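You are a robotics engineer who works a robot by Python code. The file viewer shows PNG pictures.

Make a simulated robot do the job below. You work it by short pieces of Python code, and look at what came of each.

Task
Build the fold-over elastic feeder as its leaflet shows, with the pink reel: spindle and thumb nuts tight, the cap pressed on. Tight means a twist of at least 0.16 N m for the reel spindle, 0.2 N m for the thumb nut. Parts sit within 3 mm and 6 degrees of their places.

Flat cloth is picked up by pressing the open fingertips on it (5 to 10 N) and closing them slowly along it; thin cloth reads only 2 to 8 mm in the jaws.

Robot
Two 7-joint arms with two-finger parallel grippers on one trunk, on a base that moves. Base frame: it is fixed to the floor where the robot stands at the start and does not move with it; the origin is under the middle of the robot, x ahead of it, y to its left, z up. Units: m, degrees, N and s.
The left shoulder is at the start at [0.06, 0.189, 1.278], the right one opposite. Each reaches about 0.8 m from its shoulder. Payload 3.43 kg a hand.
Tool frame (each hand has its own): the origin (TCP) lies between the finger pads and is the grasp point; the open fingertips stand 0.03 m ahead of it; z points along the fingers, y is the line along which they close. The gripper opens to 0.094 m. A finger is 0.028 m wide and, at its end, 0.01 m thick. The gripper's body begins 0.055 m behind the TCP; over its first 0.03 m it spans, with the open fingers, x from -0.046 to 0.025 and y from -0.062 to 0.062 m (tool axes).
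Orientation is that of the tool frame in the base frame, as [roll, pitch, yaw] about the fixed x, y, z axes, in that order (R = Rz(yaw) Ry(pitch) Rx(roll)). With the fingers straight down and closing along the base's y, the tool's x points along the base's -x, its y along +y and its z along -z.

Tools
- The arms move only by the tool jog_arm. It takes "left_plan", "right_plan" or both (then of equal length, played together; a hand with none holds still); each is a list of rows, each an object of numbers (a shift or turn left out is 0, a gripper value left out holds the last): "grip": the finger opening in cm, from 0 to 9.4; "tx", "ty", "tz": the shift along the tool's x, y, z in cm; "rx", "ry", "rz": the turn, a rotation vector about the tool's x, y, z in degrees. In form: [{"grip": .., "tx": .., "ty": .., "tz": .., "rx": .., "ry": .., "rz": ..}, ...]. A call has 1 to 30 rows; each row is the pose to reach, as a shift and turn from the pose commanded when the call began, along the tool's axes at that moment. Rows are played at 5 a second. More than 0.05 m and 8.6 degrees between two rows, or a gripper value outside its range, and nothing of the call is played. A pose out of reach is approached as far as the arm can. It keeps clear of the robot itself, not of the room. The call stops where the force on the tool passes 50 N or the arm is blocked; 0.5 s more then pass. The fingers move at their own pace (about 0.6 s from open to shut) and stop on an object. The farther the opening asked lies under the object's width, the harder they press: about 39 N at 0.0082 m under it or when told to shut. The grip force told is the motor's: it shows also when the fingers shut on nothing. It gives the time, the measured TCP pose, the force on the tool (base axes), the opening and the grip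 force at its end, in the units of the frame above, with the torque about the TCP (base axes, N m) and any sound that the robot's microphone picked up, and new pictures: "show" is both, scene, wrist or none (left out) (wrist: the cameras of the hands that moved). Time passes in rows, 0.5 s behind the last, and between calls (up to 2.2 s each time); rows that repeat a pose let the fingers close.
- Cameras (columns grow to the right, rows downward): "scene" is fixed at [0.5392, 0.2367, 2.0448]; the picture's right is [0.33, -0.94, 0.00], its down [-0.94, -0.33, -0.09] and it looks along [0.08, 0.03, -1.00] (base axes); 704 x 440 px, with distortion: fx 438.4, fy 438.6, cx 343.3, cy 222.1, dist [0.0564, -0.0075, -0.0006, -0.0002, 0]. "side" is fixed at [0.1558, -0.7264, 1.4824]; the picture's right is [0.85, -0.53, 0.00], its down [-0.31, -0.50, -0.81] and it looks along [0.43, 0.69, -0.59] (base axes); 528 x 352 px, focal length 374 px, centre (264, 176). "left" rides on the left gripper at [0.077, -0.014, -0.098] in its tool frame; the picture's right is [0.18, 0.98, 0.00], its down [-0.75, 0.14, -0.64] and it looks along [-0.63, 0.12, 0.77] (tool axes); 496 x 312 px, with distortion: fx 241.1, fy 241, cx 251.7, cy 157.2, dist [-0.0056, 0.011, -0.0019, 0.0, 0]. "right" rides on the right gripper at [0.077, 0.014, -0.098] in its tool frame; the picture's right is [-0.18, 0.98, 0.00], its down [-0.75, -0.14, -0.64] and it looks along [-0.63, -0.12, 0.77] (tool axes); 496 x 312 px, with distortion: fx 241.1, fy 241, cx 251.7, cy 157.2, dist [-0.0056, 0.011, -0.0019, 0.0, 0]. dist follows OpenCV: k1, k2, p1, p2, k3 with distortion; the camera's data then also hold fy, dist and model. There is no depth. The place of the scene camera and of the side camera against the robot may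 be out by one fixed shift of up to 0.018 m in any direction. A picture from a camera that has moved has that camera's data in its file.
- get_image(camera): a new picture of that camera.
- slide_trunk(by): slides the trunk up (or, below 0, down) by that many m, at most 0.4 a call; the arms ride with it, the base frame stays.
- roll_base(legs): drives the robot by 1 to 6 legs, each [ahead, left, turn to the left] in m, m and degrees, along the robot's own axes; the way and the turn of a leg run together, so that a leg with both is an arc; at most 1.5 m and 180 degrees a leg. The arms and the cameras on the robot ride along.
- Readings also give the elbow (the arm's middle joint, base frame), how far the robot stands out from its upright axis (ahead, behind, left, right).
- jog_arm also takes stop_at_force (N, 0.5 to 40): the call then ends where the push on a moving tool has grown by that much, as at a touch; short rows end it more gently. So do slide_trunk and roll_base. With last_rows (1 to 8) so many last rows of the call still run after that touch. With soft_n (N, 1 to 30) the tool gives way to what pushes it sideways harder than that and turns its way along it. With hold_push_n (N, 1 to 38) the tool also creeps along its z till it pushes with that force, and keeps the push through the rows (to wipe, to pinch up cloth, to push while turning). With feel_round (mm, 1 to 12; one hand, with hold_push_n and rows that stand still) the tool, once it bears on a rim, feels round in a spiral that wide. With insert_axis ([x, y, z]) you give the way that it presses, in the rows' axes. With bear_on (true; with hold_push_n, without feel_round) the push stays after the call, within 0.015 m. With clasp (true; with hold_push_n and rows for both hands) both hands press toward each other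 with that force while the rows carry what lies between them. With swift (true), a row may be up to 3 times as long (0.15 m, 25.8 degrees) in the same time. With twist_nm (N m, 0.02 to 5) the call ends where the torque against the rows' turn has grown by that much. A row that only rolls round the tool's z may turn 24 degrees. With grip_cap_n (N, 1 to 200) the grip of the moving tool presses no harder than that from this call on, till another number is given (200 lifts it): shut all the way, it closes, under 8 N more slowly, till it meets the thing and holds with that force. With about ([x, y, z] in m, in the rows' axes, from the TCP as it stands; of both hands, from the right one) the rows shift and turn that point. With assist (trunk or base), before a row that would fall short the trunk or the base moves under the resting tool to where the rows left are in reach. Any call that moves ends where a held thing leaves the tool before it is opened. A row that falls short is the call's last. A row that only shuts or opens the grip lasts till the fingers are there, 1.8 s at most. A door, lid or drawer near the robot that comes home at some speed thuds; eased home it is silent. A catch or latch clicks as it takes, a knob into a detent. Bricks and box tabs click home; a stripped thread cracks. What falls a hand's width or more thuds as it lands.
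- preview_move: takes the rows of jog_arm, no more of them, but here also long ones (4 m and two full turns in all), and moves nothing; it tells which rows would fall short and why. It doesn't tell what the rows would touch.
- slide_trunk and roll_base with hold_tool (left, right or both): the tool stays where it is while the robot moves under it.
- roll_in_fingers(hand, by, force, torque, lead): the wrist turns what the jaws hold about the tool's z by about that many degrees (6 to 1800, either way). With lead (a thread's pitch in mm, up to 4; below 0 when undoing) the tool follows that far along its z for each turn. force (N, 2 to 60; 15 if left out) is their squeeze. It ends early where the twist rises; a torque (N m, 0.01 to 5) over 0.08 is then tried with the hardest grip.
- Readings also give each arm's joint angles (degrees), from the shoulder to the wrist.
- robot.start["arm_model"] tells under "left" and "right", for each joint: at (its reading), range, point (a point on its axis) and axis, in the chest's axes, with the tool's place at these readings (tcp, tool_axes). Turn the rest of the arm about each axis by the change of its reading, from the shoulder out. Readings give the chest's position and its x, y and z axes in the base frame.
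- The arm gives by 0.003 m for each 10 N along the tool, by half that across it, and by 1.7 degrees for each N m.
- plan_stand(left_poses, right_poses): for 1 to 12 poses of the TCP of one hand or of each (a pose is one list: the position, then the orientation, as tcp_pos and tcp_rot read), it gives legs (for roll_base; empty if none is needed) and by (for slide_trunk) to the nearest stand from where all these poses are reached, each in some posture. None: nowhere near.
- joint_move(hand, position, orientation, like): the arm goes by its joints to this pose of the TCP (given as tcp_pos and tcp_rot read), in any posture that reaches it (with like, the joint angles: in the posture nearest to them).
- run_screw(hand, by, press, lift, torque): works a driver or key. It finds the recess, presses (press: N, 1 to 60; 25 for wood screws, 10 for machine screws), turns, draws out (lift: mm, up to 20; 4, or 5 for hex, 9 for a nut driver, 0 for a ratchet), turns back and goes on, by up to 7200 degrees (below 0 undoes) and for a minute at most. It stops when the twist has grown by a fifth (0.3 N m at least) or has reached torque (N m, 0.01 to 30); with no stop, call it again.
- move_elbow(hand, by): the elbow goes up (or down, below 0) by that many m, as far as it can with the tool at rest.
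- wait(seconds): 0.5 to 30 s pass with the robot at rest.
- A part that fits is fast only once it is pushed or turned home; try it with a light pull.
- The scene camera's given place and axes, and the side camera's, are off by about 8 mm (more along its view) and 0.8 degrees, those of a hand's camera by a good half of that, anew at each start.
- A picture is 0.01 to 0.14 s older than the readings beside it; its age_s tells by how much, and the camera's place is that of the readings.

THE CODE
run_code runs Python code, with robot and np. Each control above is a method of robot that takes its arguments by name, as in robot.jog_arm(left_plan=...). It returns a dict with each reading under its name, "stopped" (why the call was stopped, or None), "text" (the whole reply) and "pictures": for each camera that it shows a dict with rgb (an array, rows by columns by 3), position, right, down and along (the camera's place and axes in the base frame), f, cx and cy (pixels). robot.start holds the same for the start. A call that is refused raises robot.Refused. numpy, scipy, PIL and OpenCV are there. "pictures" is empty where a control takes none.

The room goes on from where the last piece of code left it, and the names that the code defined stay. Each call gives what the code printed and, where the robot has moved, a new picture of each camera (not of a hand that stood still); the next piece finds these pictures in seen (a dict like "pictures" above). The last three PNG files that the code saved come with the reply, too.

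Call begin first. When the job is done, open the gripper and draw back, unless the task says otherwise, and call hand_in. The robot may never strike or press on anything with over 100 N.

Request:
begin()

```text
The code runs in /workdir/runs/start0.
t: 0.0
left_tcp_pos: [0.317, 0.4443, 1.049]
left_tcp_rot: [-179.8, -0.1, 179.9]
left_wrist_force: [0.6, -0.6, 0.1]
left_torque: [0.02, -0.01, 0.0]
left_gripper_width: 0.094
left_grasp_force: 0.1
left_joint angles: [45.0, 28.6, 22.3, 105.7, -0.1, 23.3, -44.9]
left_elbow: [0.2158, 0.3457, 1.4904]
right_tcp_pos: [0.3445, 0.0658, 1.0362]
right_tcp_rot: [-179.9, -0.1, 180.0]
right_wrist_force: [-0.2, -0.4, -0.5]
right_torque: [0.01, 0.01, -0.01]
right_gripper_width: 0.0941
right_grasp_force: 0.0
right_joint angles: [-41.8, 32.6, 22.9, 100.1, 0.0, 24.4, 41.7]
right_elbow: [0.2363, -0.0296, 1.4728]
trunk travel left (down, up): [-0.85, 0.14]
robot x, y, heading: [-0.0017, -0.0, -0.0]
stands out: [0.399, 0.23, 0.507, 0.279]
chest position: [0.0018, 0.0024, 1.2774]
chest axes: [[1.0, 0.0, -0.0012], [0.0, 1.0, -0.0016], [0.0012, 0.0016, 1.0]]
at 0 s; pictures: scene, right, left, side
```

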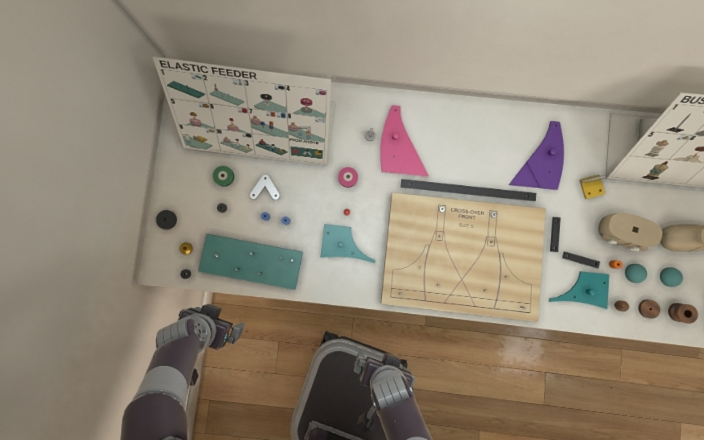

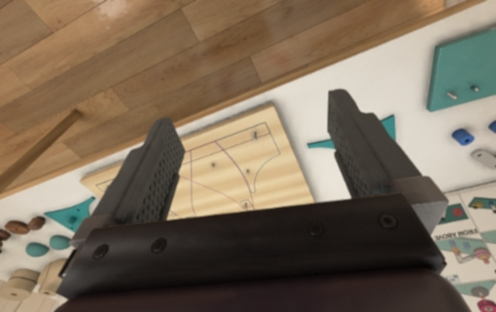

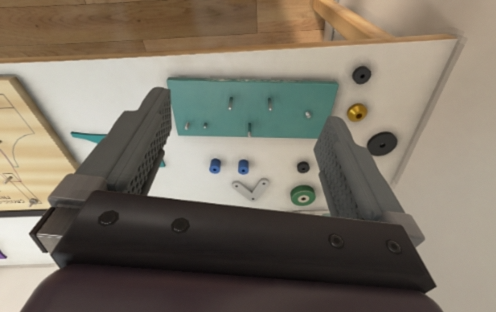

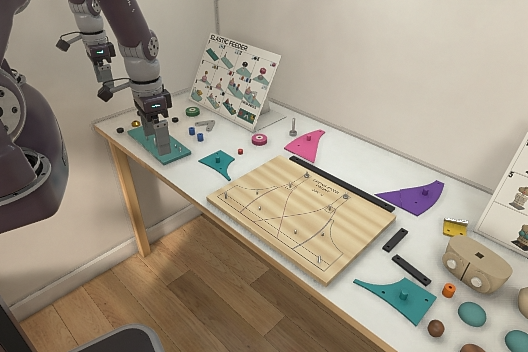

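```python
from PIL import Image
import cv2
print(robot.start.keys())
P=robot.start['pictures']
for k,v in P.items():
    print(k,{a:(b if a!='rgb' else b.shape) for a,b in v.items()})
def crop(img,x0,y0,x1,y1,s,name):
    im=Image.fromarray(img[y0:y1,x0:x1]).resize(((x1-x0)*s,(y1-y0)*s),Image.LANCZOS); im.save(name)
crop(P['scene']['rgb'],140,45,350,175,6,'a.png')
crop(P['scene']['rgb'],130,110,400,310,5,'b.png')
crop(P['side']['rgb'],90,20,330,190,5,'c.png')
print(robot.start['arm_model'])
```

```text
dict_keys(['stopped', 'text', 't', 'left_tcp_pos', 'left_tcp_rot', 'left_wrist_force', 'left_torque', 'left_gripper_width', 'left_grasp_force', 'left_joint angles', 'left_elbow', 'right_tcp_pos', 'right_tcp_rot', 'right_wrist_force', 'right_torque', 'right_gripper_width', 'right_grasp_force', 'right_joint angles', 'right_elbow', 'trunk travel left (down, up)', 'robot x, y, heading', 'stands out', 'chest position', 'chest axes', 'pictures', 'arm_model'])
scene {'position': array([0.5392, 0.2367, 2.0448]), 'right': array([ 0.3341, -0.9426,  0.    ]), 'down': array([-0.9389, -0.3328, -0.0876]), 'along': array([ 0.0825,  0.0292, -0.9962]), 'f': 438.4, 'cx': 343.3, 'cy': 222.1, 'fy': 438.6, 'dist': array([ 0.0564, -0.0075, -0.0006, -0.0002,  0.    ]), 'model': 'radial', 'age_s': 0.041, 'rgb': (440, 704, 3)}
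right {'position': array([0.2674, 0.0792, 1.133 ]), 'right': array([ 0.1841,  0.9829, -0.0028]), 'down': array([ 0.7566, -0.1398,  0.6388]), 'along': array([ 0.6275, -0.1198, -0.7694]), 'f': 241.1, 'cx': 251.7, 'cy': 157.2, 'fy': 241.0, 'dist': array([-0.0056,  0.011 , -0.0019,  0.    ,  0.    ]), 'model': 'radial', 'age_s': 0.035, 'rgb': (312, 496, 3)}
left {'position': array([0.2396, 0.4315, 1.1475]), 'right': array([-1.842e-01,  9.829e-01, -2.000e-04]), 'down': array([0.7544, 0.1415, 0.6411]), 'along': array([ 0.6301,  0.1179, -0.7675]), 'f': 241.1, 'cx': 251.7, 'cy': 157.2, 'fy': 241.0, 'dist': array([-0.0056,  0.011 , -0.0019,  0.    ,  0.    ]), 'model': 'radial', 'age_s': 0.021, 'rgb': (312, 496, 3)}
side {'position': array([ 0.1558, -0.7264,  1.4824]), 'right': array([ 0.8474, -0.5309,  0.    ]), 'down': array([-0.3111, -0.4966, -0.8103]), 'along': array([ 0.4302,  0.6867, -0.586 ]), 'f': 373.7, 'cx': 264.0, 'cy': 176.0, 'age_s': 0.047, 'rgb': (352, 528, 3)}
{'left': {'at': [44.96, 28.62, 22.33, 105.71, -0.05, 23.3, -44.91], 'range': [[-129.0, 129.0], [-18.0, 155.0], [-26.0, 95.0], [2.0, 147.0], [-164.0, 164.0], [-115.0, 55.0], [-172.0, 172.0]], 'point': [[0.0585, 0.1869, -0.0992], [0.0584, 0.1868, 0.0008], [0.112, 0.2403, 0.1403], [0.2147, 0.3427, 0.2137], [0.2615, 0.3896, 0.1481], [0.3133, 0.4413, -0.0207], [0.3134, 0.4415, -0.0907]], 'axis': [[-0.0012, -0.0016, 1.0], [-0.7066, 0.7076, 0.0003], [-0.7066, 0.7076, 0.0003], [-0.7066, 0.7076, 0.0003], [-0.2814, -0.2814, 0.9174], [-0.706, 0.7082, 0.0006], [-0.0014, -0.0024, 1.0]], 'slides': [False, False, False, False, False, False, False], 'tcp': [0.3136, 0.4418, -0.2257], 'tool_axes': [[-1.0, 0.0, -0.0014], [0.0, 1.0, 0.0024], [0.0014, 0.0024, -1.0]]}, 'right': {'at': [-41.77, 32.56, 22.91, 100.12, 0.04, 24.39, 41.74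], 'range': [[-129.0, 129.0], [-18.0, 155.0], [-26.0, 95.0], [2.0, 147.0], [-164.0, 164.0], [-115.0, 55.0], [-172.0, 172.0]], 'point': [[0.0585, -0.1907, -0.0998], [0.0584, -0.1909, 0.0002], [0.122, -0.1342, 0.1342], [0.2341, -0.0341, 0.1959], [0.2844, 0.0109, 0.1315], [0.3413, 0.0618, -0.0358], [0.3414, 0.062, -0.1058]], 'axis': [[0.0012, 0.0016, -1.0], [-0.6662, 0.7458, 0.0004], [-0.6662, 0.7458, 0.0004], [-0.6662, 0.7458, 0.0004], [0.3094, 0.2768, -0.9097], [-0.6657, 0.7462, 0.0007], [0.0014, 0.0021, -1.0]], 'slides': [False, False, False, False, False, False, False], 'tcp': [0.3416, 0.0622, -0.2408], 'tool_axes': [[-1.0, 0.0, -0.0014], [0.0, 1.0, 0.0021], [0.0014, 0.0021, -1.0]]}}
at 0 s; pictures: a.png, b.png, c.png
```

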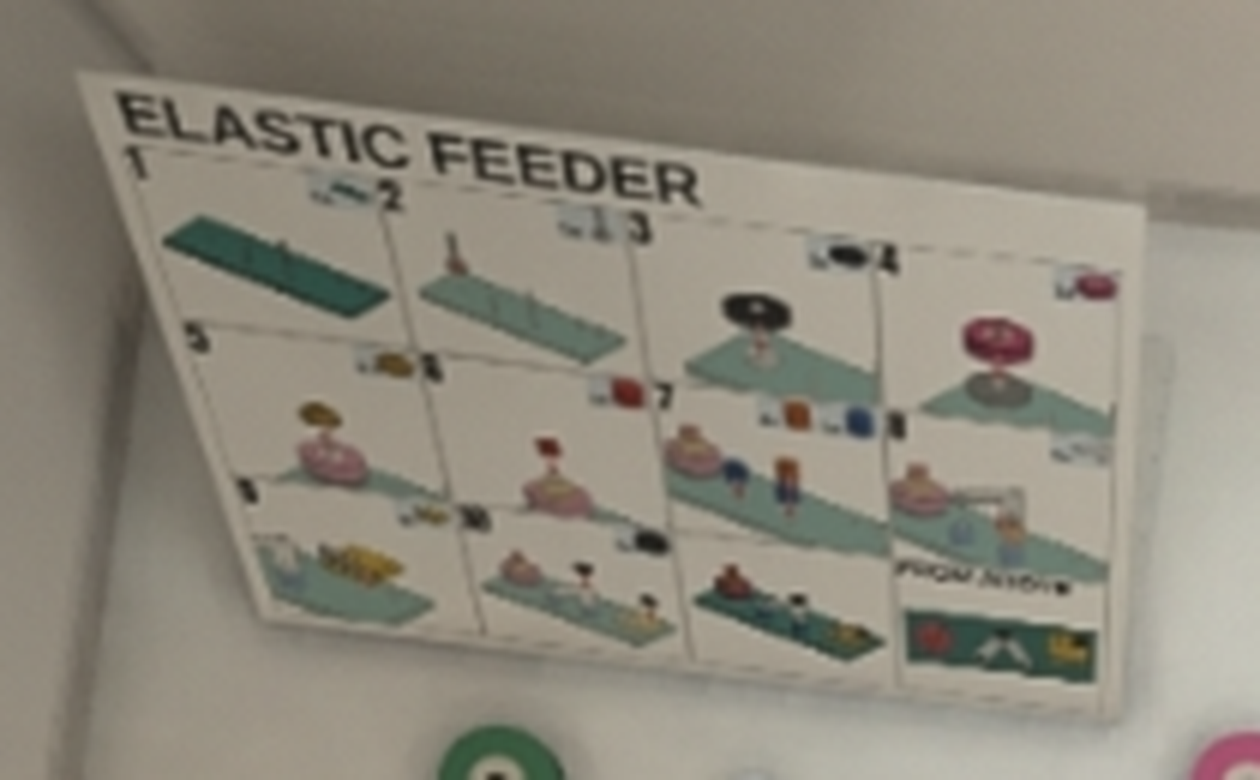

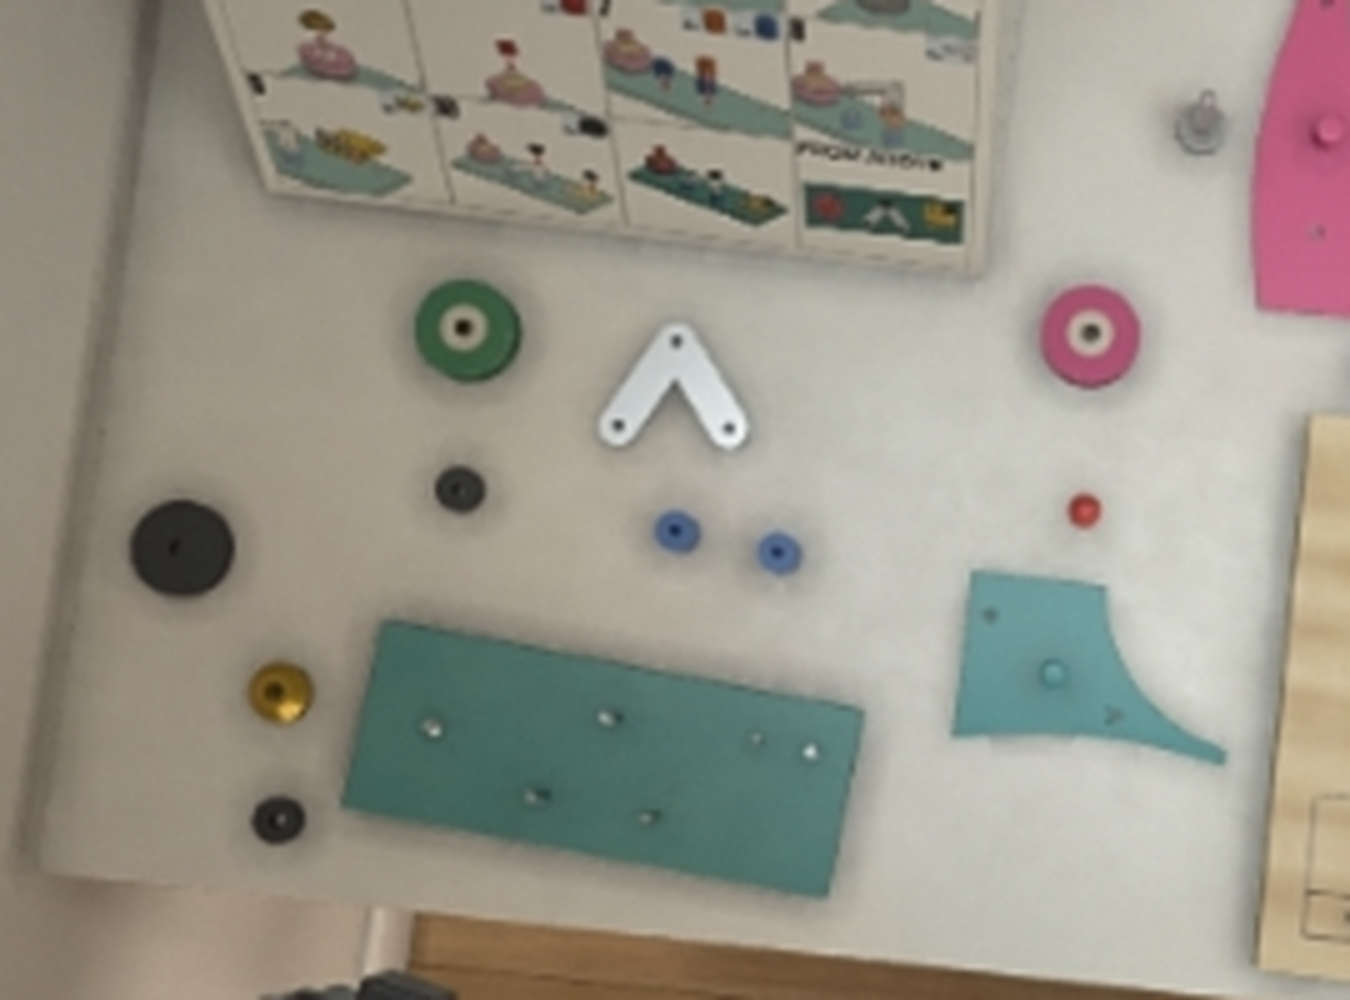

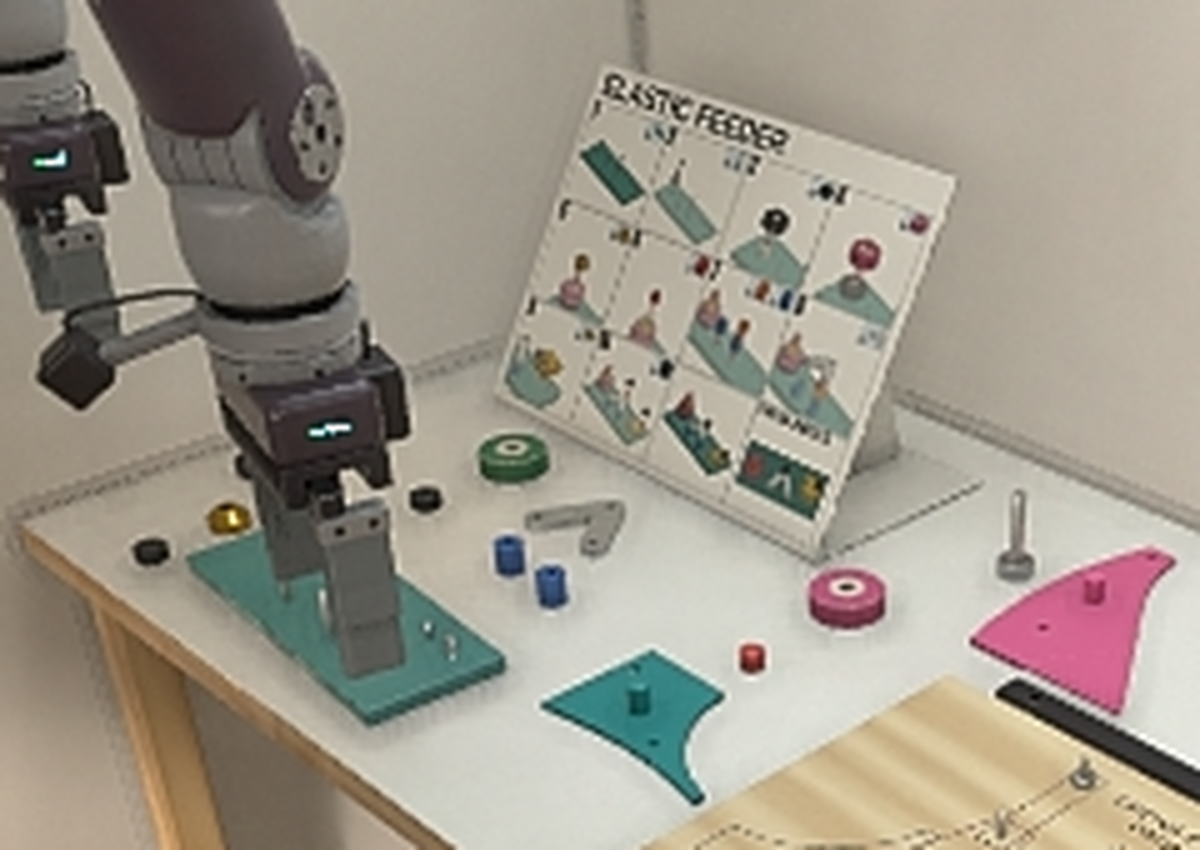

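```python
from scipy.spatial.transform import Rotation as Rot
np.set_printoptions(precision=4,suppress=True,linewidth=150)
def K_(p): return np.array([[p['f'],0,p['cx']],[0,p.get('fy',p['f']),p['cy']],[0,0,1.]])
def D_(p): return np.array(p.get('dist',np.zeros(5)),float)
def Rc(p): return np.array([p['right'],p['down'],p['along']]).T
def ray(p,u,v):
    x=cv2.undistortPoints(np.array([[[u,v]]],float),K_(p),D_(p))[0,0]
    d=Rc(p)@np.array([x[0],x[1],1]); return np.array(p['position']),d/np.linalg.norm(d)
def onz(p,u,v,z):
    o,d=ray(p,u,v); return o+d*(z-o[2])/d[2]
def proj(p,X):
    X=np.atleast_2d(X).astype(float); Xc=(X-p['position'])@Rc(p)
    uv,_=cv2.projectPoints(Xc,np.zeros(3),np.zeros(3),K_(p),D_(p)); return uv[:,0,:]
def tri(obs):
    A=np.zeros((3,3));b=np.zeros(3);rs=[]
    for p,u,v in obs:
        o,d=ray(p,u,v);M=np.eye(3)-np.outer(d,d);A+=M;b+=M@o;rs.append((o,M))
    X=np.linalg.solve(A,b); return X,[round(float(np.linalg.norm(M@(X-o))),4) for o,M in rs]
S,Sd,L,R=P['scene'],P['side'],P['left'],P['right']
print('green',tri([(S,222.7,175.5),(Sd,192.7,110.3),(L,303,198)]))
print('gold',tri([(S,185.5,248.3),(Sd,135.7,123),(L,358,113)]))
print('nut',tri([(S,185.6,274),(Sd,120.3,130),(L,362,75)]))
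print('pink',tri([(S,348,176.5),(Sd,259.4,137.5)]))
print('plate corner',tri([(S,295.6,289),(Sd,164,163),(L,168,79)]))
print('plate corner',tri([(S,302.6,252),(Sd,191,152),(L,179,136)]))
print('leaf TR',tri([(S,331,79),(Sd,281.4,55.6)]))
print('leaf TL',tri([(S,153,57),(Sd,210.6,33)]))
print('leaf BR',tri([(S,326,165),(Sd,253.6,131.5)]))
print('leaf BL',tri([(S,183.6,148.5),(Sd,189.4,99.5)]))
crop(P['scene']['rgb'],520,90,704,340,5,'a.png')
crop(P['left']['rgb'],130,20,470,230,4,'b.png')
crop(P['side']['rgb'],340,170,528,352,5,'c.png')
```

```text
green (array([0.6557, 0.6416, 0.7806]), [0.0077, 0.0099, 0.0144])
gold (array([0.4219, 0.6662, 0.7771]), [0.0083, 0.0087, 0.0145])
nut (array([0.3548, 0.6375, 0.7811]), [0.0087, 0.007, 0.013])
pink (array([0.7765, 0.3034, 0.7878]), [0.0038, 0.0038])
plate corner (array([0.4173, 0.3337, 0.7814]), [0.0043, 0.0073, 0.009])
plate corner (array([0.5232, 0.3504, 0.7807]), [0.0048, 0.0059, 0.0078])
leaf TR (array([0.9365, 0.4056, 1.0347]), [0.0035, 0.0035])
leaf TL (array([0.8437, 0.8149, 1.0363]), [0.0044, 0.0044])
leaf BR (array([0.7917, 0.3756, 0.7742]), [0.006, 0.006])
leaf BL (array([0.6977, 0.7842, 0.7741]), [0.0062, 0.0062])
at 0 s; pictures: a.png, b.png, c.png
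```

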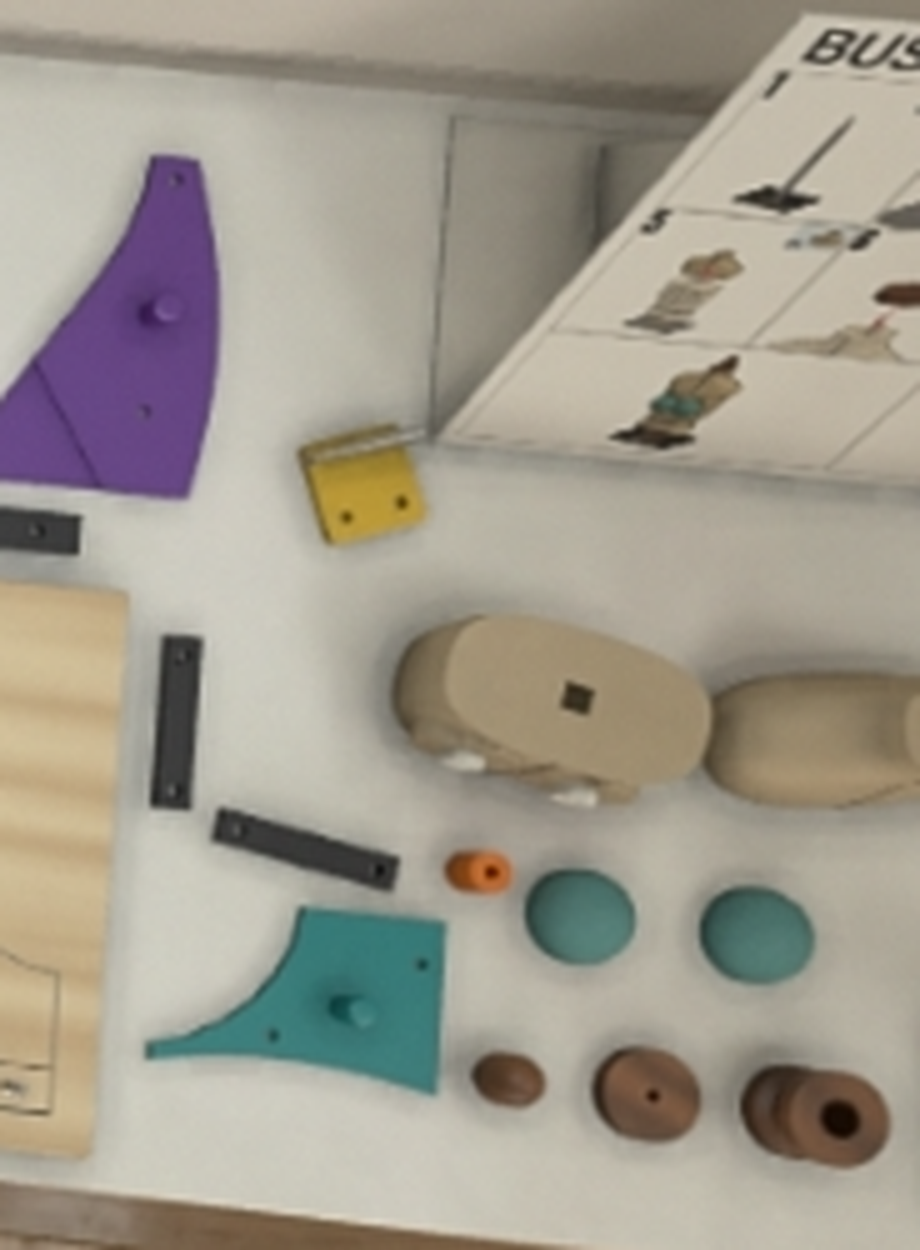

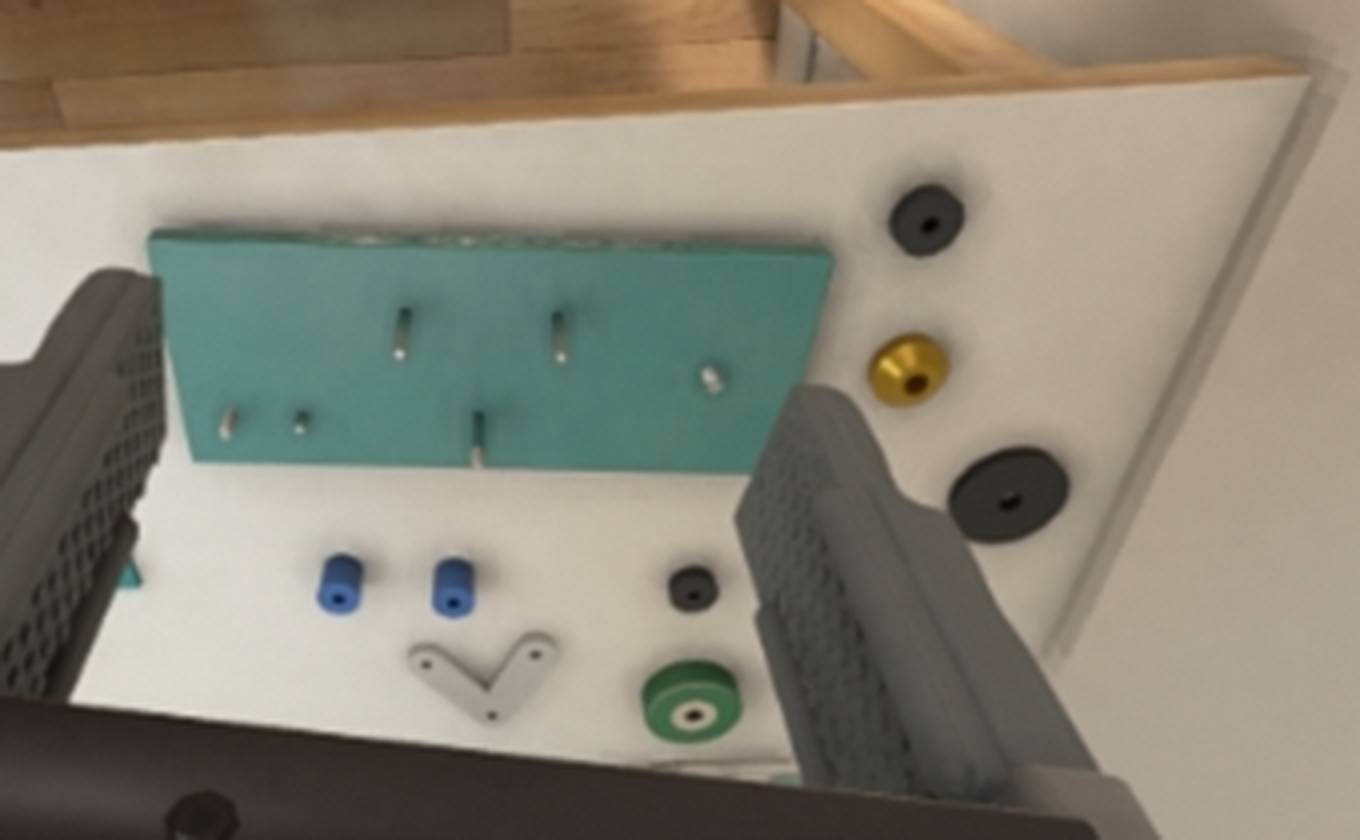

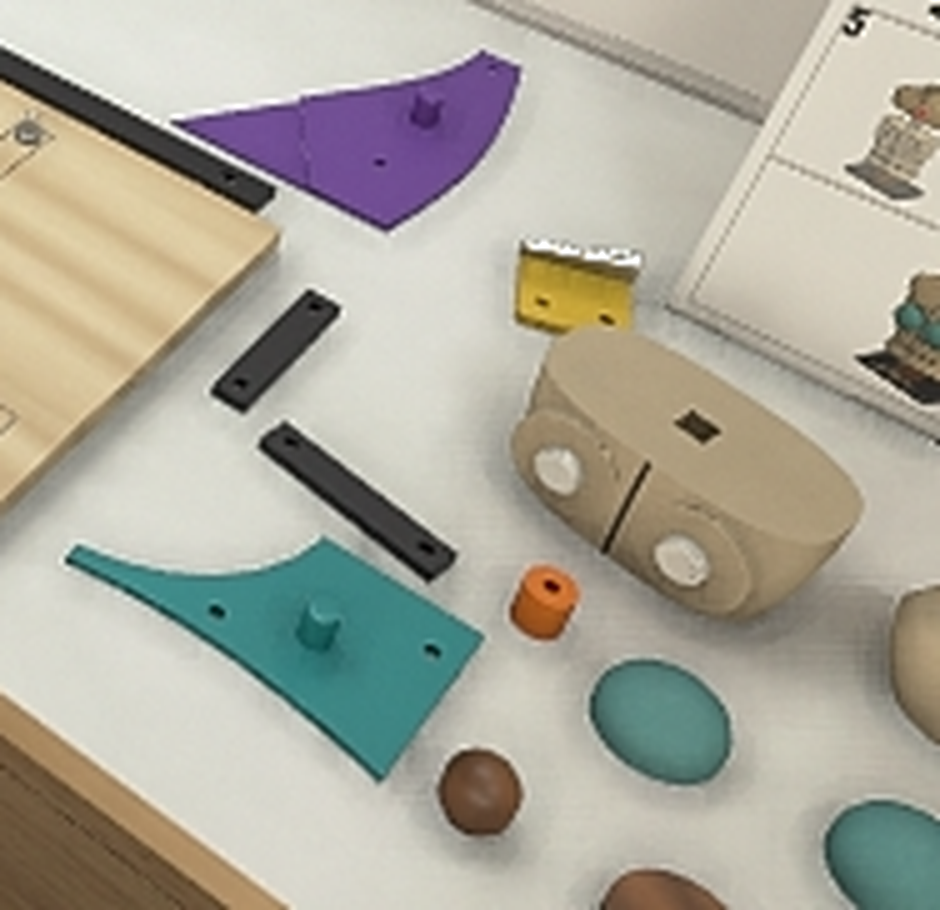

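```python
import time
ZT=0.77
a=onz(S,136,284,ZT);b=onz(S,704,346,ZT);print('edge',a,b)
d=a-b;d/=np.linalg.norm(d);TH=np.degrees(np.arctan2(d[1],d[0]))-90;print('heading',TH)
U=np.array([np.cos(np.radians(TH)),np.sin(np.radians(TH)),0]);V=np.array([-U[1],U[0],0]);Z=np.array([0,0,1.])
def uv(X): return np.array([X@U,X@V,X[2]])
for n,(u,v,z) in dict(edgeL=(136,284,ZT),backL=(163,100,ZT),back=(500,98,ZT),spindle=(370,135.5,ZT+.01),pink=(348,177,ZT+.015),cap=(347,212,ZT+.015),disc=(166.5,219.5,ZT+.005),cone=(186,248.5,ZT+.01),nut1=(185.6,274,ZT+.01),nut2=(222,208,ZT+.01),green=(223.6,176,ZT+.015),blue1=(265.4,216.5,ZT+.02),blue2=(285.7,220.6,ZT+.02),Vap=(265.2,178.3,ZT+.004),VL=(253.6,195.2,ZT+.004),VR=(275.8,195.6,ZT+.004),orange=(616,264.4,ZT+.012),yellow=(593,187,ZT+.005),stud=(216.4,255.5,ZT+.02),p1=(251.8,253.6,ZT+.03),p2=(237.4,269.3,ZT+.03),p3=(259.6,273.4,ZT+.03),p4=(281.4,257.8,ZT+.02),p5=(292,260,ZT+.03),c1=(206.6,234,ZT+.012),c2=(302.6,252,ZT+.012),c3=(295.6,289,ZT+.012),c4=(198.4,271,ZT+.012),leg=(205,300,0.3),basefl=(335,340,0.25),basefr=(412,372,0.25)).items():
    X=onz(S,u,v,z);print(n,X,uv(X))
last=dict(robot.start)
def upd(r):
    global last
    for k,v in r.items():
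        if k not in('pictures','text'): last[k]=v
    return r
def Rm(rpy): return Rot.from_euler('xyz',rpy,degrees=True).as_matrix()
def rpy(M): return Rot.from_matrix(M).as_euler('xyz',degrees=True)
def pose(h): return np.array(last[h+'_tcp_pos'],float),Rm(last[h+'_tcp_rot'])
def Rz(a): return Rot.from_euler('z',a,degrees=True).as_matrix()
def down(yaw=0,tilt=0):
    # fingers down, camera on the near side for yaw 0; tilt>0 leans the fingers away from the camera side
    return Rz(yaw)@Rot.from_euler('y',-tilt,degrees=True).as_matrix()@np.diag([-1.,1,-1])
print(down(0,30))
print(robot.plan_stand(left_poses=[[0.45,0.58,0.80,180,0,180]]))
```

```text
edge [0.2808 0.7711 0.77  ] [ 0.6535 -0.7766  0.77  ]
heading 13.539607721772171
edgeL [0.2808 0.7711 0.77  ] [0.4536 0.6839 0.77  ]
backL [0.8076 0.8963 0.77  ] [0.995  0.6823 0.77  ]
back [ 1.1468 -0.04    0.77  ] [ 1.1056 -0.3074  0.77  ]
spindle [0.9109 0.2851 0.78  ] [0.9523 0.0639 0.78  ]
pink [0.7722 0.3047 0.785 ] [0.822  0.1155 0.785 ]
cap [0.6747 0.2733 0.785 ] [0.72   0.1078 0.785 ]
disc [0.481  0.7568 0.775 ] [0.6449 0.6232 0.775 ]
cone [0.4222 0.6725 0.78  ] [0.5679 0.5549 0.78  ]
nut1 [0.3544 0.647  0.78  ] [0.496  0.5461 0.78  ]
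nut2 [0.5653 0.618  0.78  ] [0.6942 0.4685 0.78  ]
green [0.6539 0.6452 0.785 ] [0.7868 0.4742 0.785 ]
blue1 [0.5836 0.4897 0.79  ] [0.682  0.3394 0.79  ]
blue2 [0.5919 0.4308 0.79  ] [0.6763 0.2802 0.79  ]
Vap [0.6893 0.5325 0.774 ] [0.7948 0.3563 0.774 ]
VL [0.6312 0.5469 0.774 ] [0.7417 0.384  0.774 ]
VR [0.6518 0.4857 0.774 ] [0.7473 0.3196 0.774 ]
orange [ 0.7872 -0.4889  0.782 ] [ 0.6509 -0.6597  0.782 ]
yellow [ 0.9798 -0.3698  0.775 ] [ 0.866 -0.589  0.775]
stud [0.4329 0.5813 0.79  ] [0.557  0.4638 0.79  ]
p1 [0.4718 0.487  0.8   ] [0.5727 0.363  0.8   ]
p2 [0.4172 0.5094 0.8   ] [0.5248 0.3976 0.8   ]
p3 [0.4271 0.4468 0.8   ] [0.5198 0.3344 0.8   ]
p4 [0.488  0.4056 0.79  ] [0.5694 0.2801 0.79  ]
p5 [0.4926 0.3739 0.8   ] [0.5664 0.2482 0.8   ]
c1 [0.4804 0.6319 0.782 ] [0.615  0.5019 0.782 ]
c2 [0.5235 0.3551 0.782 ] [0.5921 0.2227 0.782 ]
c3 [0.4182 0.3379 0.782 ] [0.4857 0.2306 0.782 ]
c4 [0.3744 0.6156 0.782 ] [0.5081 0.5108 0.782 ]
leg [0.2153 0.695  0.3   ] [0.372  0.6253 0.3   ]
basefl [0.2307 0.1625 0.25  ] [0.2623 0.1039 0.25  ]
basefr [ 0.217  -0.1664  0.25  ] [ 0.172  -0.2126  0.25  ]
[[-0.866  0.     0.5  ]
 [ 0.     1.     0.   ]
 [-0.5    0.    -0.866]]
{'stopped': None, 'text': 'legs: [[0.075, 0.075, 0.0]]\nby: -0.1', 'legs': [[0.075, 0.075, 0.0]], 'by': -0.1, 'pictures': {}}
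at 0 s; pictures: scene, side
```

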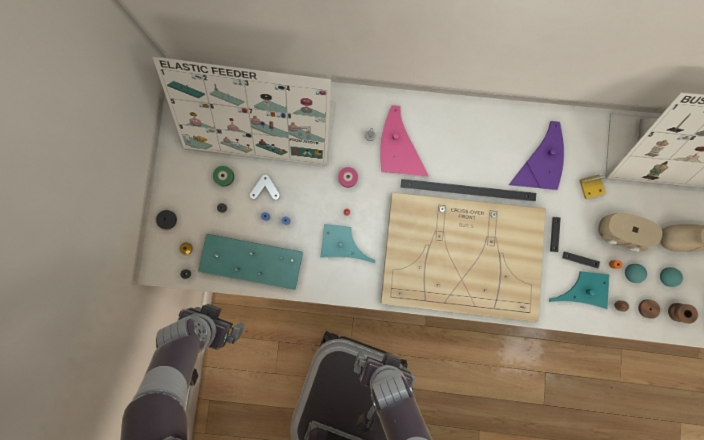

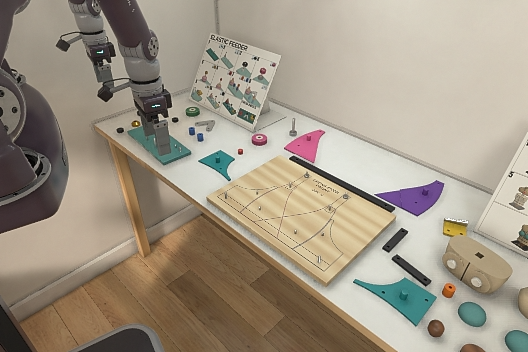

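```python
def rows_to(h,p1,R1,grip=None,step=0.03,ang=6,n=None,start=None):
    p0,R0=start if start is not None else pose(h)
    if p1 is None:p1=p0
    if R1 is None:R1=R0
    d=R0.T@(np.array(p1)-p0); rv=Rot.from_matrix(R0.T@R1).as_rotvec(degrees=True)
    if n is None: n=max(1,int(np.ceil(max(np.linalg.norm(d)/step,np.linalg.norm(rv)/ang))))
    rows=[]
    for i in range(1,n+1):
        s=i/n
        r=dict(tx=d[0]*s*100,ty=d[1]*s*100,tz=d[2]*s*100,rx=rv[0]*s,ry=rv[1]*s,rz=rv[2]*s)
        r={k:float(v) for k,v in r.items()}
        if grip is not None:r['grip']=float(grip)
        rows.append(r)
    return rows
def st(h,r=None):
    print(h,'pos',np.array(last[h+'_tcp_pos']),'uv',uv(np.array(last[h+'_tcp_pos'])),'rot',last[h+'_tcp_rot'],'F',last[h+'_wrist_force'],'T',last[h+'_torque'],'w',last[h+'_gripper_width'],'g',last[h+'_grasp_force'],'J',last[h+'_joint angles'],'stop',last.get('stopped'))
def jog(h,rows,**kw):
    r=upd(robot.jog_arm(**{h+'_plan':rows},**kw))
    if r.get('stopped'): print('STOPPED',r['stopped'])
    for k in r:
        if 'sound' in k or 'short' in k or 'heard' in k: print(k,r[k])
    return r
def move(h,p=None,R=None,grip=None,step=0.03,ang=6,quiet=False,**kw):
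    p0,R0=pose(h)
    if p is None:p=p0
    if R is None:R=R0
    for it in range(8):
        rows=rows_to(h,p,R,grip,step,ang)
        if len(rows)<=30:
            r=jog(h,rows,**kw);break
        r=jog(h,rows[:30],**kw)
        if r.get('stopped'):break
    e=np.array(p)-pose(h)[0]
    if not quiet: st(h); print('  err mm',e*1000,'deg',np.round(Rot.from_matrix(R@pose(h)[1].T).as_rotvec(degrees=True),2))
    return r
def prev(h,p,R):
    r=robot.preview_move(**{h+'_plan':rows_to(h,p,R,n=10)});print(r['text']);return r
prev('right',[0.33,-0.22,1.06],down(0));prev('left',[0.33,0.2,1.06],down(0))
r=move('right',[0.33,-0.22,1.06],down(0))
r=move('left',[0.33,0.2,1.06],down(0))
print(r['text'])
```

```text
every row is in reach
every row is in reach
right pos [ 0.3285 -0.2215  1.0608] uv [ 0.2675 -0.2923  1.0608] rot [-179.9, -0.1, 180.0] F [0.2, -0.3, -0.1] T [0.05, 0.0, 0.03] w 0.0941 g 0.1 J [7.1, 14.2, 30.2, 122.5, -0.3, 13.1, -6.8] stop None
  err mm [ 1.5  1.5 -0.8] deg [ 0.1 -0.1 -0. ]
left pos [0.3283 0.2002 1.0598] uv [0.366  0.1178 1.0598] rot [-179.9, -0.1, 179.9] F [1.0, -0.2, 0.9] T [-0.05, 0.03, 0.02] w 0.094 g 0.1 J [2.4, 14.8, 29.2, 123.7, 0.2, 12.4, -2.5] stop None
  err mm [ 1.7 -0.2  0.2] deg [ 0.1 -0.1  0.1]
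t: 5.9
left_tcp_pos: [0.3283, 0.2002, 1.0598]
left_tcp_rot: [-179.9, -0.1, 179.9]
left_wrist_force: [1.0, -0.2, 0.9]
left_torque: [-0.05, 0.03, 0.02]
left_gripper_width: 0.094
left_grasp_force: 0.1
left_joint angles: [2.4, 14.8, 29.2, 123.7, 0.2, 12.4, -2.5]
left_elbow: [0.2357, 0.1935, 1.5246]
right_tcp_pos: [0.3285, -0.223, 1.0589]
right_tcp_rot: [-179.9, -0.1, 180.0]
right_wrist_force: [0.1, 0.3, -0.8]
right_torque: [0.01, 0.02, -0.01]
right_gripper_width: 0.0941
right_grasp_force: 0.0
right_joint angles: [7.1, 14.2, 30.2, 122.5, -0.3, 13.1, -6.8]
right_elbow: [0.2372, -0.2083, 1.5223]
left joints allow a turn about the tool's z of: [170.0, -170.0]
trunk travel left (down, up): [-0.85, 0.14]
robot x, y, heading: [-0.0017, -0.0, -0.0]
stands out: [0.375, 0.23, 0.262, 0.284]
chest position: [0.0015, -0.0001, 1.2782]
chest axes: [[1.0, 0.0, -0.0012], [0.0, 1.0, 0.0002], [0.0012, -0.0002, 1.0]]
at 6 s; pictures: scene, right, left, side
```

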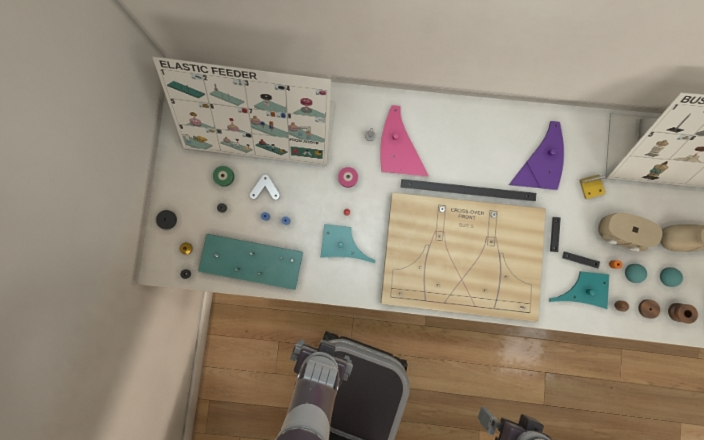

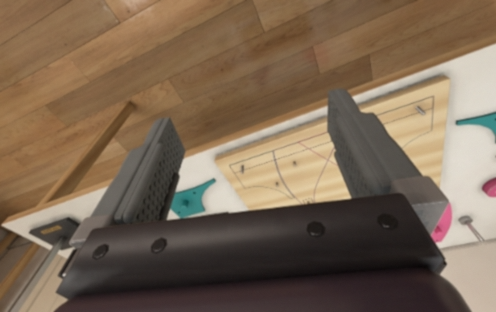

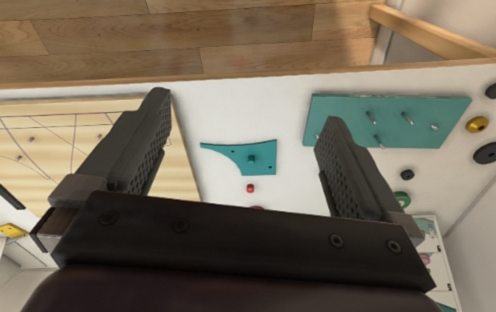

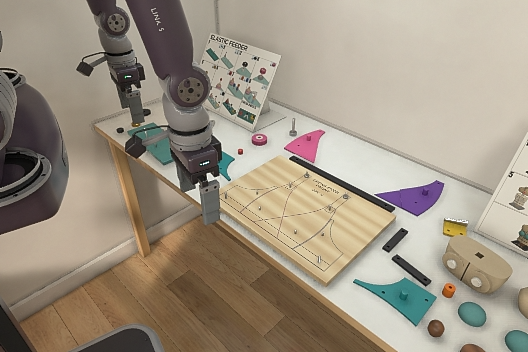

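```python
r=upd(robot.roll_base(legs=[[0,0,13.5],[0.17,0.27,0]]));print(r['text'])
def W(u,v,z): return u*U+v*V+z*Z
def base_uv():
    x,y,h=last['robot x, y, heading'];return uv(np.array([x,y,0]))[:2],h
print(base_uv())
```

```text
t: 9.3
left_tcp_pos: [0.3758, 0.5788, 1.0596]
left_tcp_rot: [179.8, -0.1, -166.3]
left_wrist_force: [0.4, 0.7, -0.1]
left_torque: [-0.02, 0.01, 0.0]
left_gripper_width: 0.094
left_grasp_force: 0.0
left_joint angles: [2.1, 14.6, 29.1, 123.9, -1.2, 12.4, -0.9]
left_elbow: [0.2852, 0.5491, 1.5215]
right_tcp_pos: [0.4747, 0.1688, 1.06]
right_tcp_rot: [180.0, -0.1, -166.4]
right_wrist_force: [1.0, 0.3, 0.9]
right_torque: [0.02, 0.02, 0.01]
right_gripper_width: 0.0941
right_grasp_force: 0.1
right_joint angles: [7.2, 14.1, 30.2, 122.6, 0.6, 13.0, -7.8]
right_elbow: [0.3804, 0.156, 1.5222]
trunk travel left (down, up): [-0.85, 0.14]
robot x, y, heading: [0.1034, 0.3051, 13.5]
stands out: [0.375, 0.263, 0.262, 0.284]
chest position: [0.1048, 0.3083, 1.2774]
chest axes: [[0.9715, 0.2369, -0.0019], [-0.2369, 0.9715, -0.0007], [0.0016, 0.0012, 1.0]]
(array([0.172 , 0.2724]), 13.5)
at 9 s; pictures: scene, right, left, side
```

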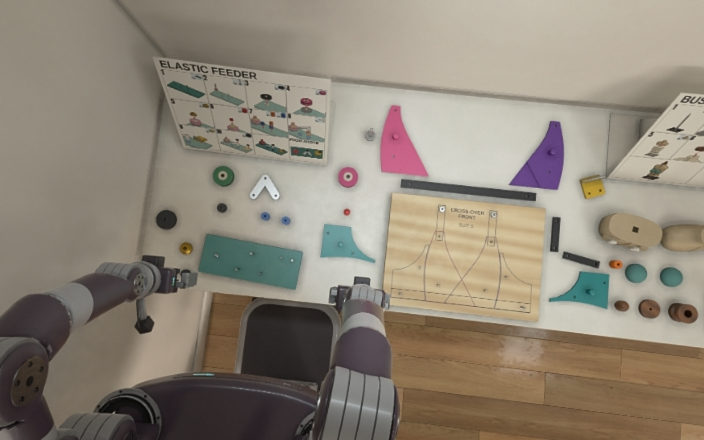

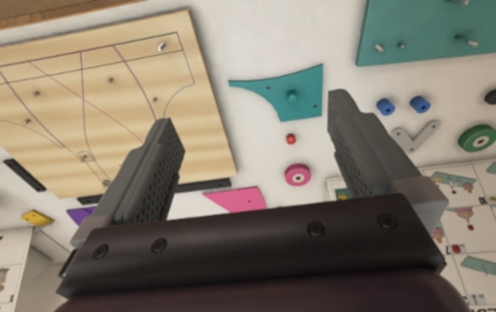

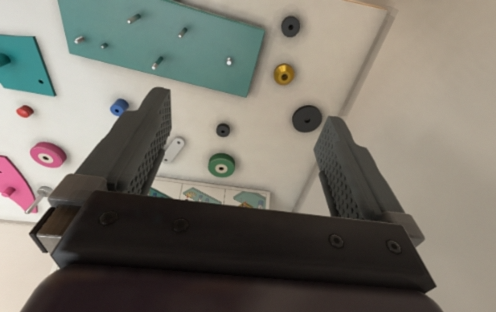

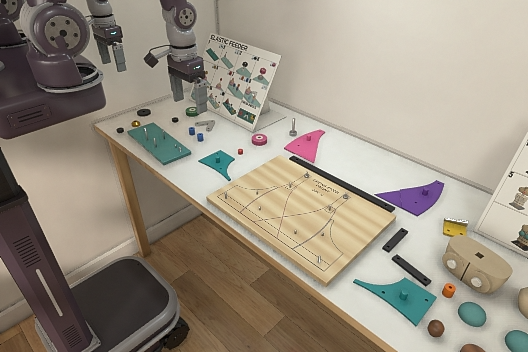

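```python
CAM={'left':np.array([0.077,-0.014,-0.098]),'right':np.array([0.077,0.014,-0.098])}
LBL=W(0.860,0.600,0.774); LR=-V; LU=(0.485*U+0.8745*Z); LN=np.cross(LR,LU)
print(uv(LN))
def leafpt(a,b): return LBL+a*LR+b*LU
def rect(p,o,ex,ey,x0,x1,y0,y1,s,flip=True):
    xs=np.arange(x0,x1,1/s);ys=np.arange(y1,y0,-1/s)
    Xg,Yg=np.meshgrid(xs,ys);Pw=o+Xg[...,None]*ex+Yg[...,None]*ey
    Xc=(Pw-p['position'])@Rc(p);zz=np.maximum(Xc[...,2],1e-3);x=Xc[...,0]/zz;y=Xc[...,1]/zz
    k1,k2,p1,p2,k3=D_(p);r2=x*x+y*y;f=1+k1*r2+k2*r2*r2+k3*r2**3
    xd=x*f+2*p1*x*y+p2*(r2+2*x*x);yd=y*f+p1*(r2+2*y*y)+2*p2*x*y
    mu=(xd*p['f']+p['cx']).astype(np.float32);mv=(yd*p.get('fy',p['f'])+p['cy']).astype(np.float32)
    return cv2.remap(p['rgb'],mu,mv,cv2.INTER_CUBIC)
def save(img,n): Image.fromarray(img).save(n)
def pic(c): 
    r=robot.get_image(camera=c);return r['pictures'][c]
def avg(c,n=4):
    ps=[pic(c) for i in range(n)];p=dict(ps[-1]);p['rgb']=np.clip(np.mean([q['rgb'].astype(float) for q in ps],0)+.5,0,255).astype(np.uint8);return p
def leafview(a,b,dist,tilt=38):
    Rt=down(TH,tilt)@Rz(10.6)
    c=leafpt(a,b)+LN*dist
    return c-Rt@CAM['left'],Rt
p,Rt=leafview(0.16,0.15,0.27);print(uv(p));prev('left',p,Rt)
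```

```text
[-0.8745 -0.      0.485 ]
[0.8186 0.4396 1.0071]
every row is in reach
at 9 s; pictures: scene, side
```

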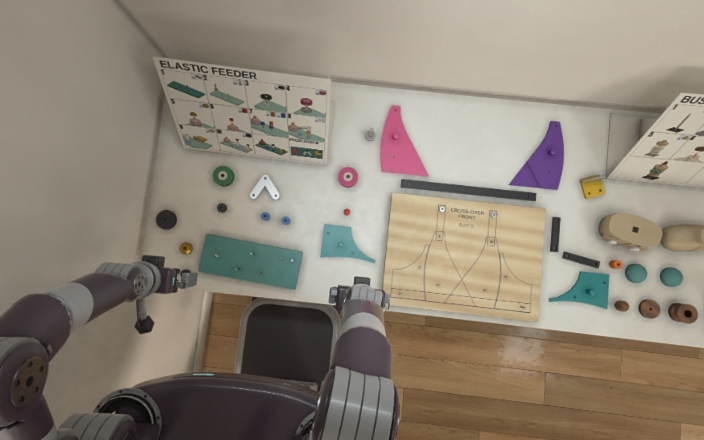

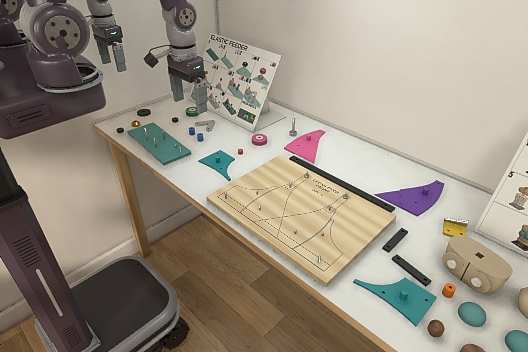

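```python
r=move('left',p,Rt)
q=avg('left');save(rect(q,LBL,LR,LU,-0.01,0.43,-0.01,0.31,3000),'a.png')
```

```text
left pos [0.6928 0.6179 1.0059] uv [0.8182 0.4385 1.0059] rot [171.7, 37.2, -179.8] F [0.1, -0.1, -0.7] T [-0.02, 0.03, -0.01] w 0.094 g 0.1 J [-3.1, 39.7, 55.5, 44.0, -35.4, 3.5, 27.1] stop None
  err mm [0.1719 1.1378 1.1824] deg [-0.1  -0.04 -0.09]
at 12 s; pictures: scene, left, side, a.png
```

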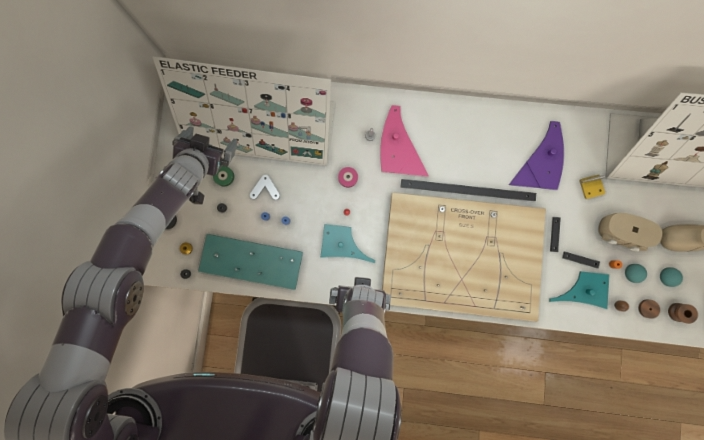

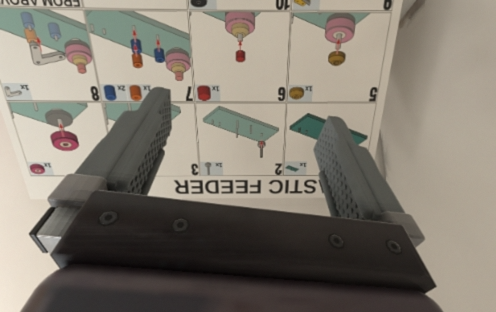

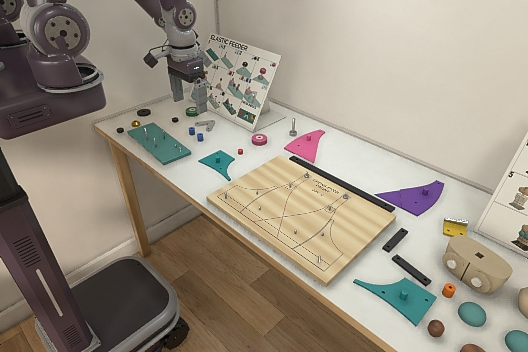

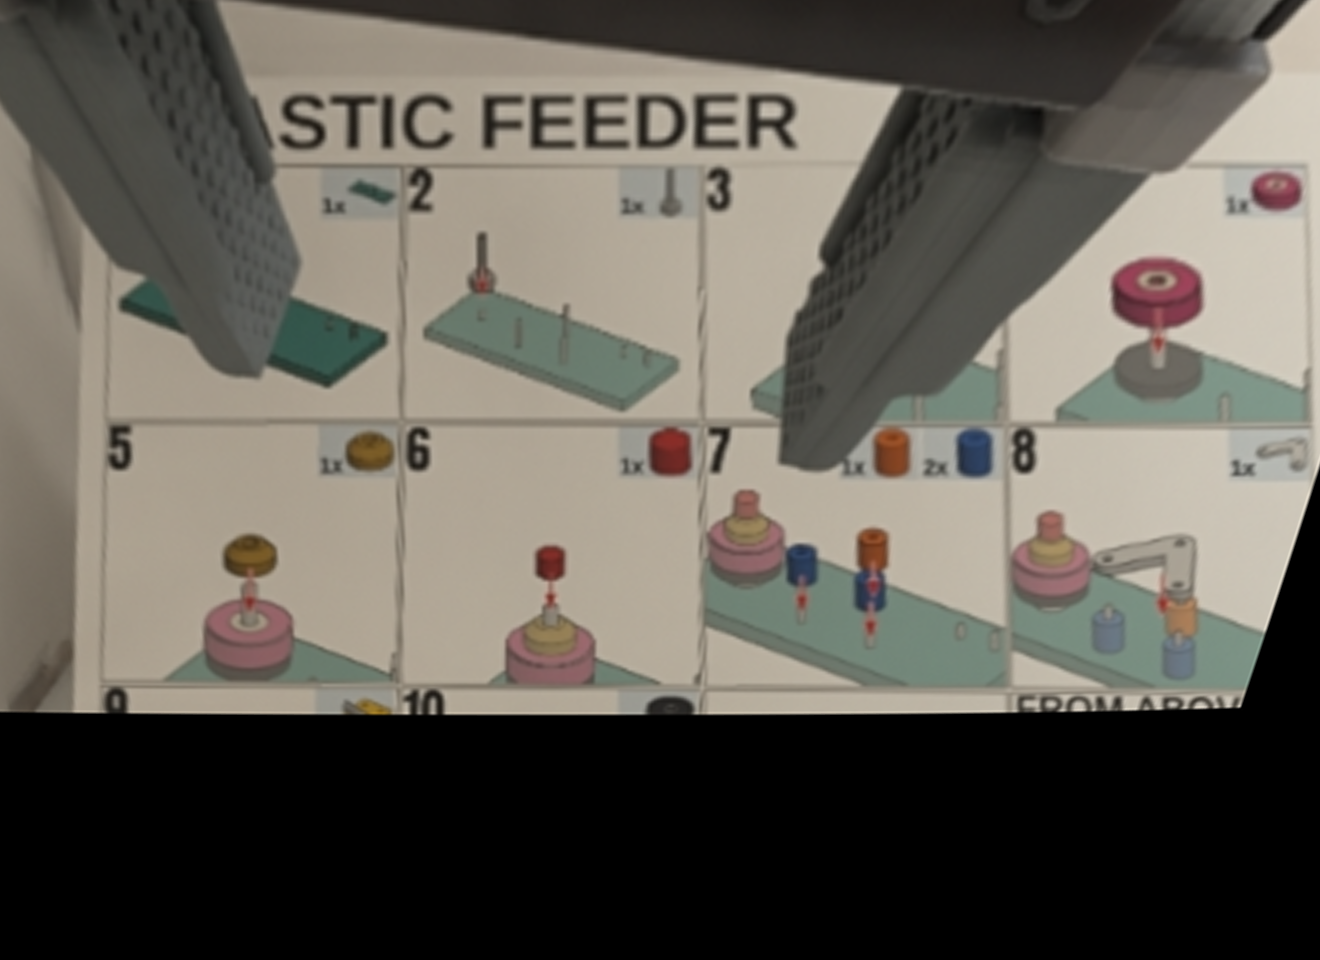

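```python
ims=[]
for i,(a,b,dist,box) in enumerate([(0.11,0.05,0.22,(0,0.22,0,0.12)),(0.30,0.05,0.22,(0.2,0.42,0,0.12))]):
    p,Rt=leafview(a,b,dist);print(uv(p))
    r=move('left',p,Rt)
    q=avg('left');save(rect(q,LBL,LR,LU,*box,6000),'ab'[i]+'.png')
```

```text
[0.8139 0.4896 0.8954]
left pos [0.6752 0.6657 0.8975] uv [0.8123 0.4891 0.8975] rot [171.8, 37.2, -179.8] F [-0.4, 0.0, 0.4] T [0.01, 0.04, 0.02] w 0.094 g 0.0 J [3.0, 59.9, 54.6, 29.8, -37.6, -3.0, 24.4] stop None
  err mm [ 1.4237  0.8303 -2.1176] deg [-0.02 -0.04 -0.03]
[0.8139 0.2996 0.8954]
left pos [0.7202 0.4834 0.8958] uv [0.8134 0.3014 0.8958] rot [172.1, 37.3, -179.8] F [0.0, 0.6, 0.3] T [0.01, 0.02, -0.02] w 0.094 g 0.1 J [-19.5, 66.8, 53.8, 14.2, -53.3, 14.4, 57.2] stop None
  err mm [ 0.906  -1.5893 -0.4176] deg [0.22 0.06 0.15]
at 16 s; pictures: scene, left, side, a.png, b.png
```

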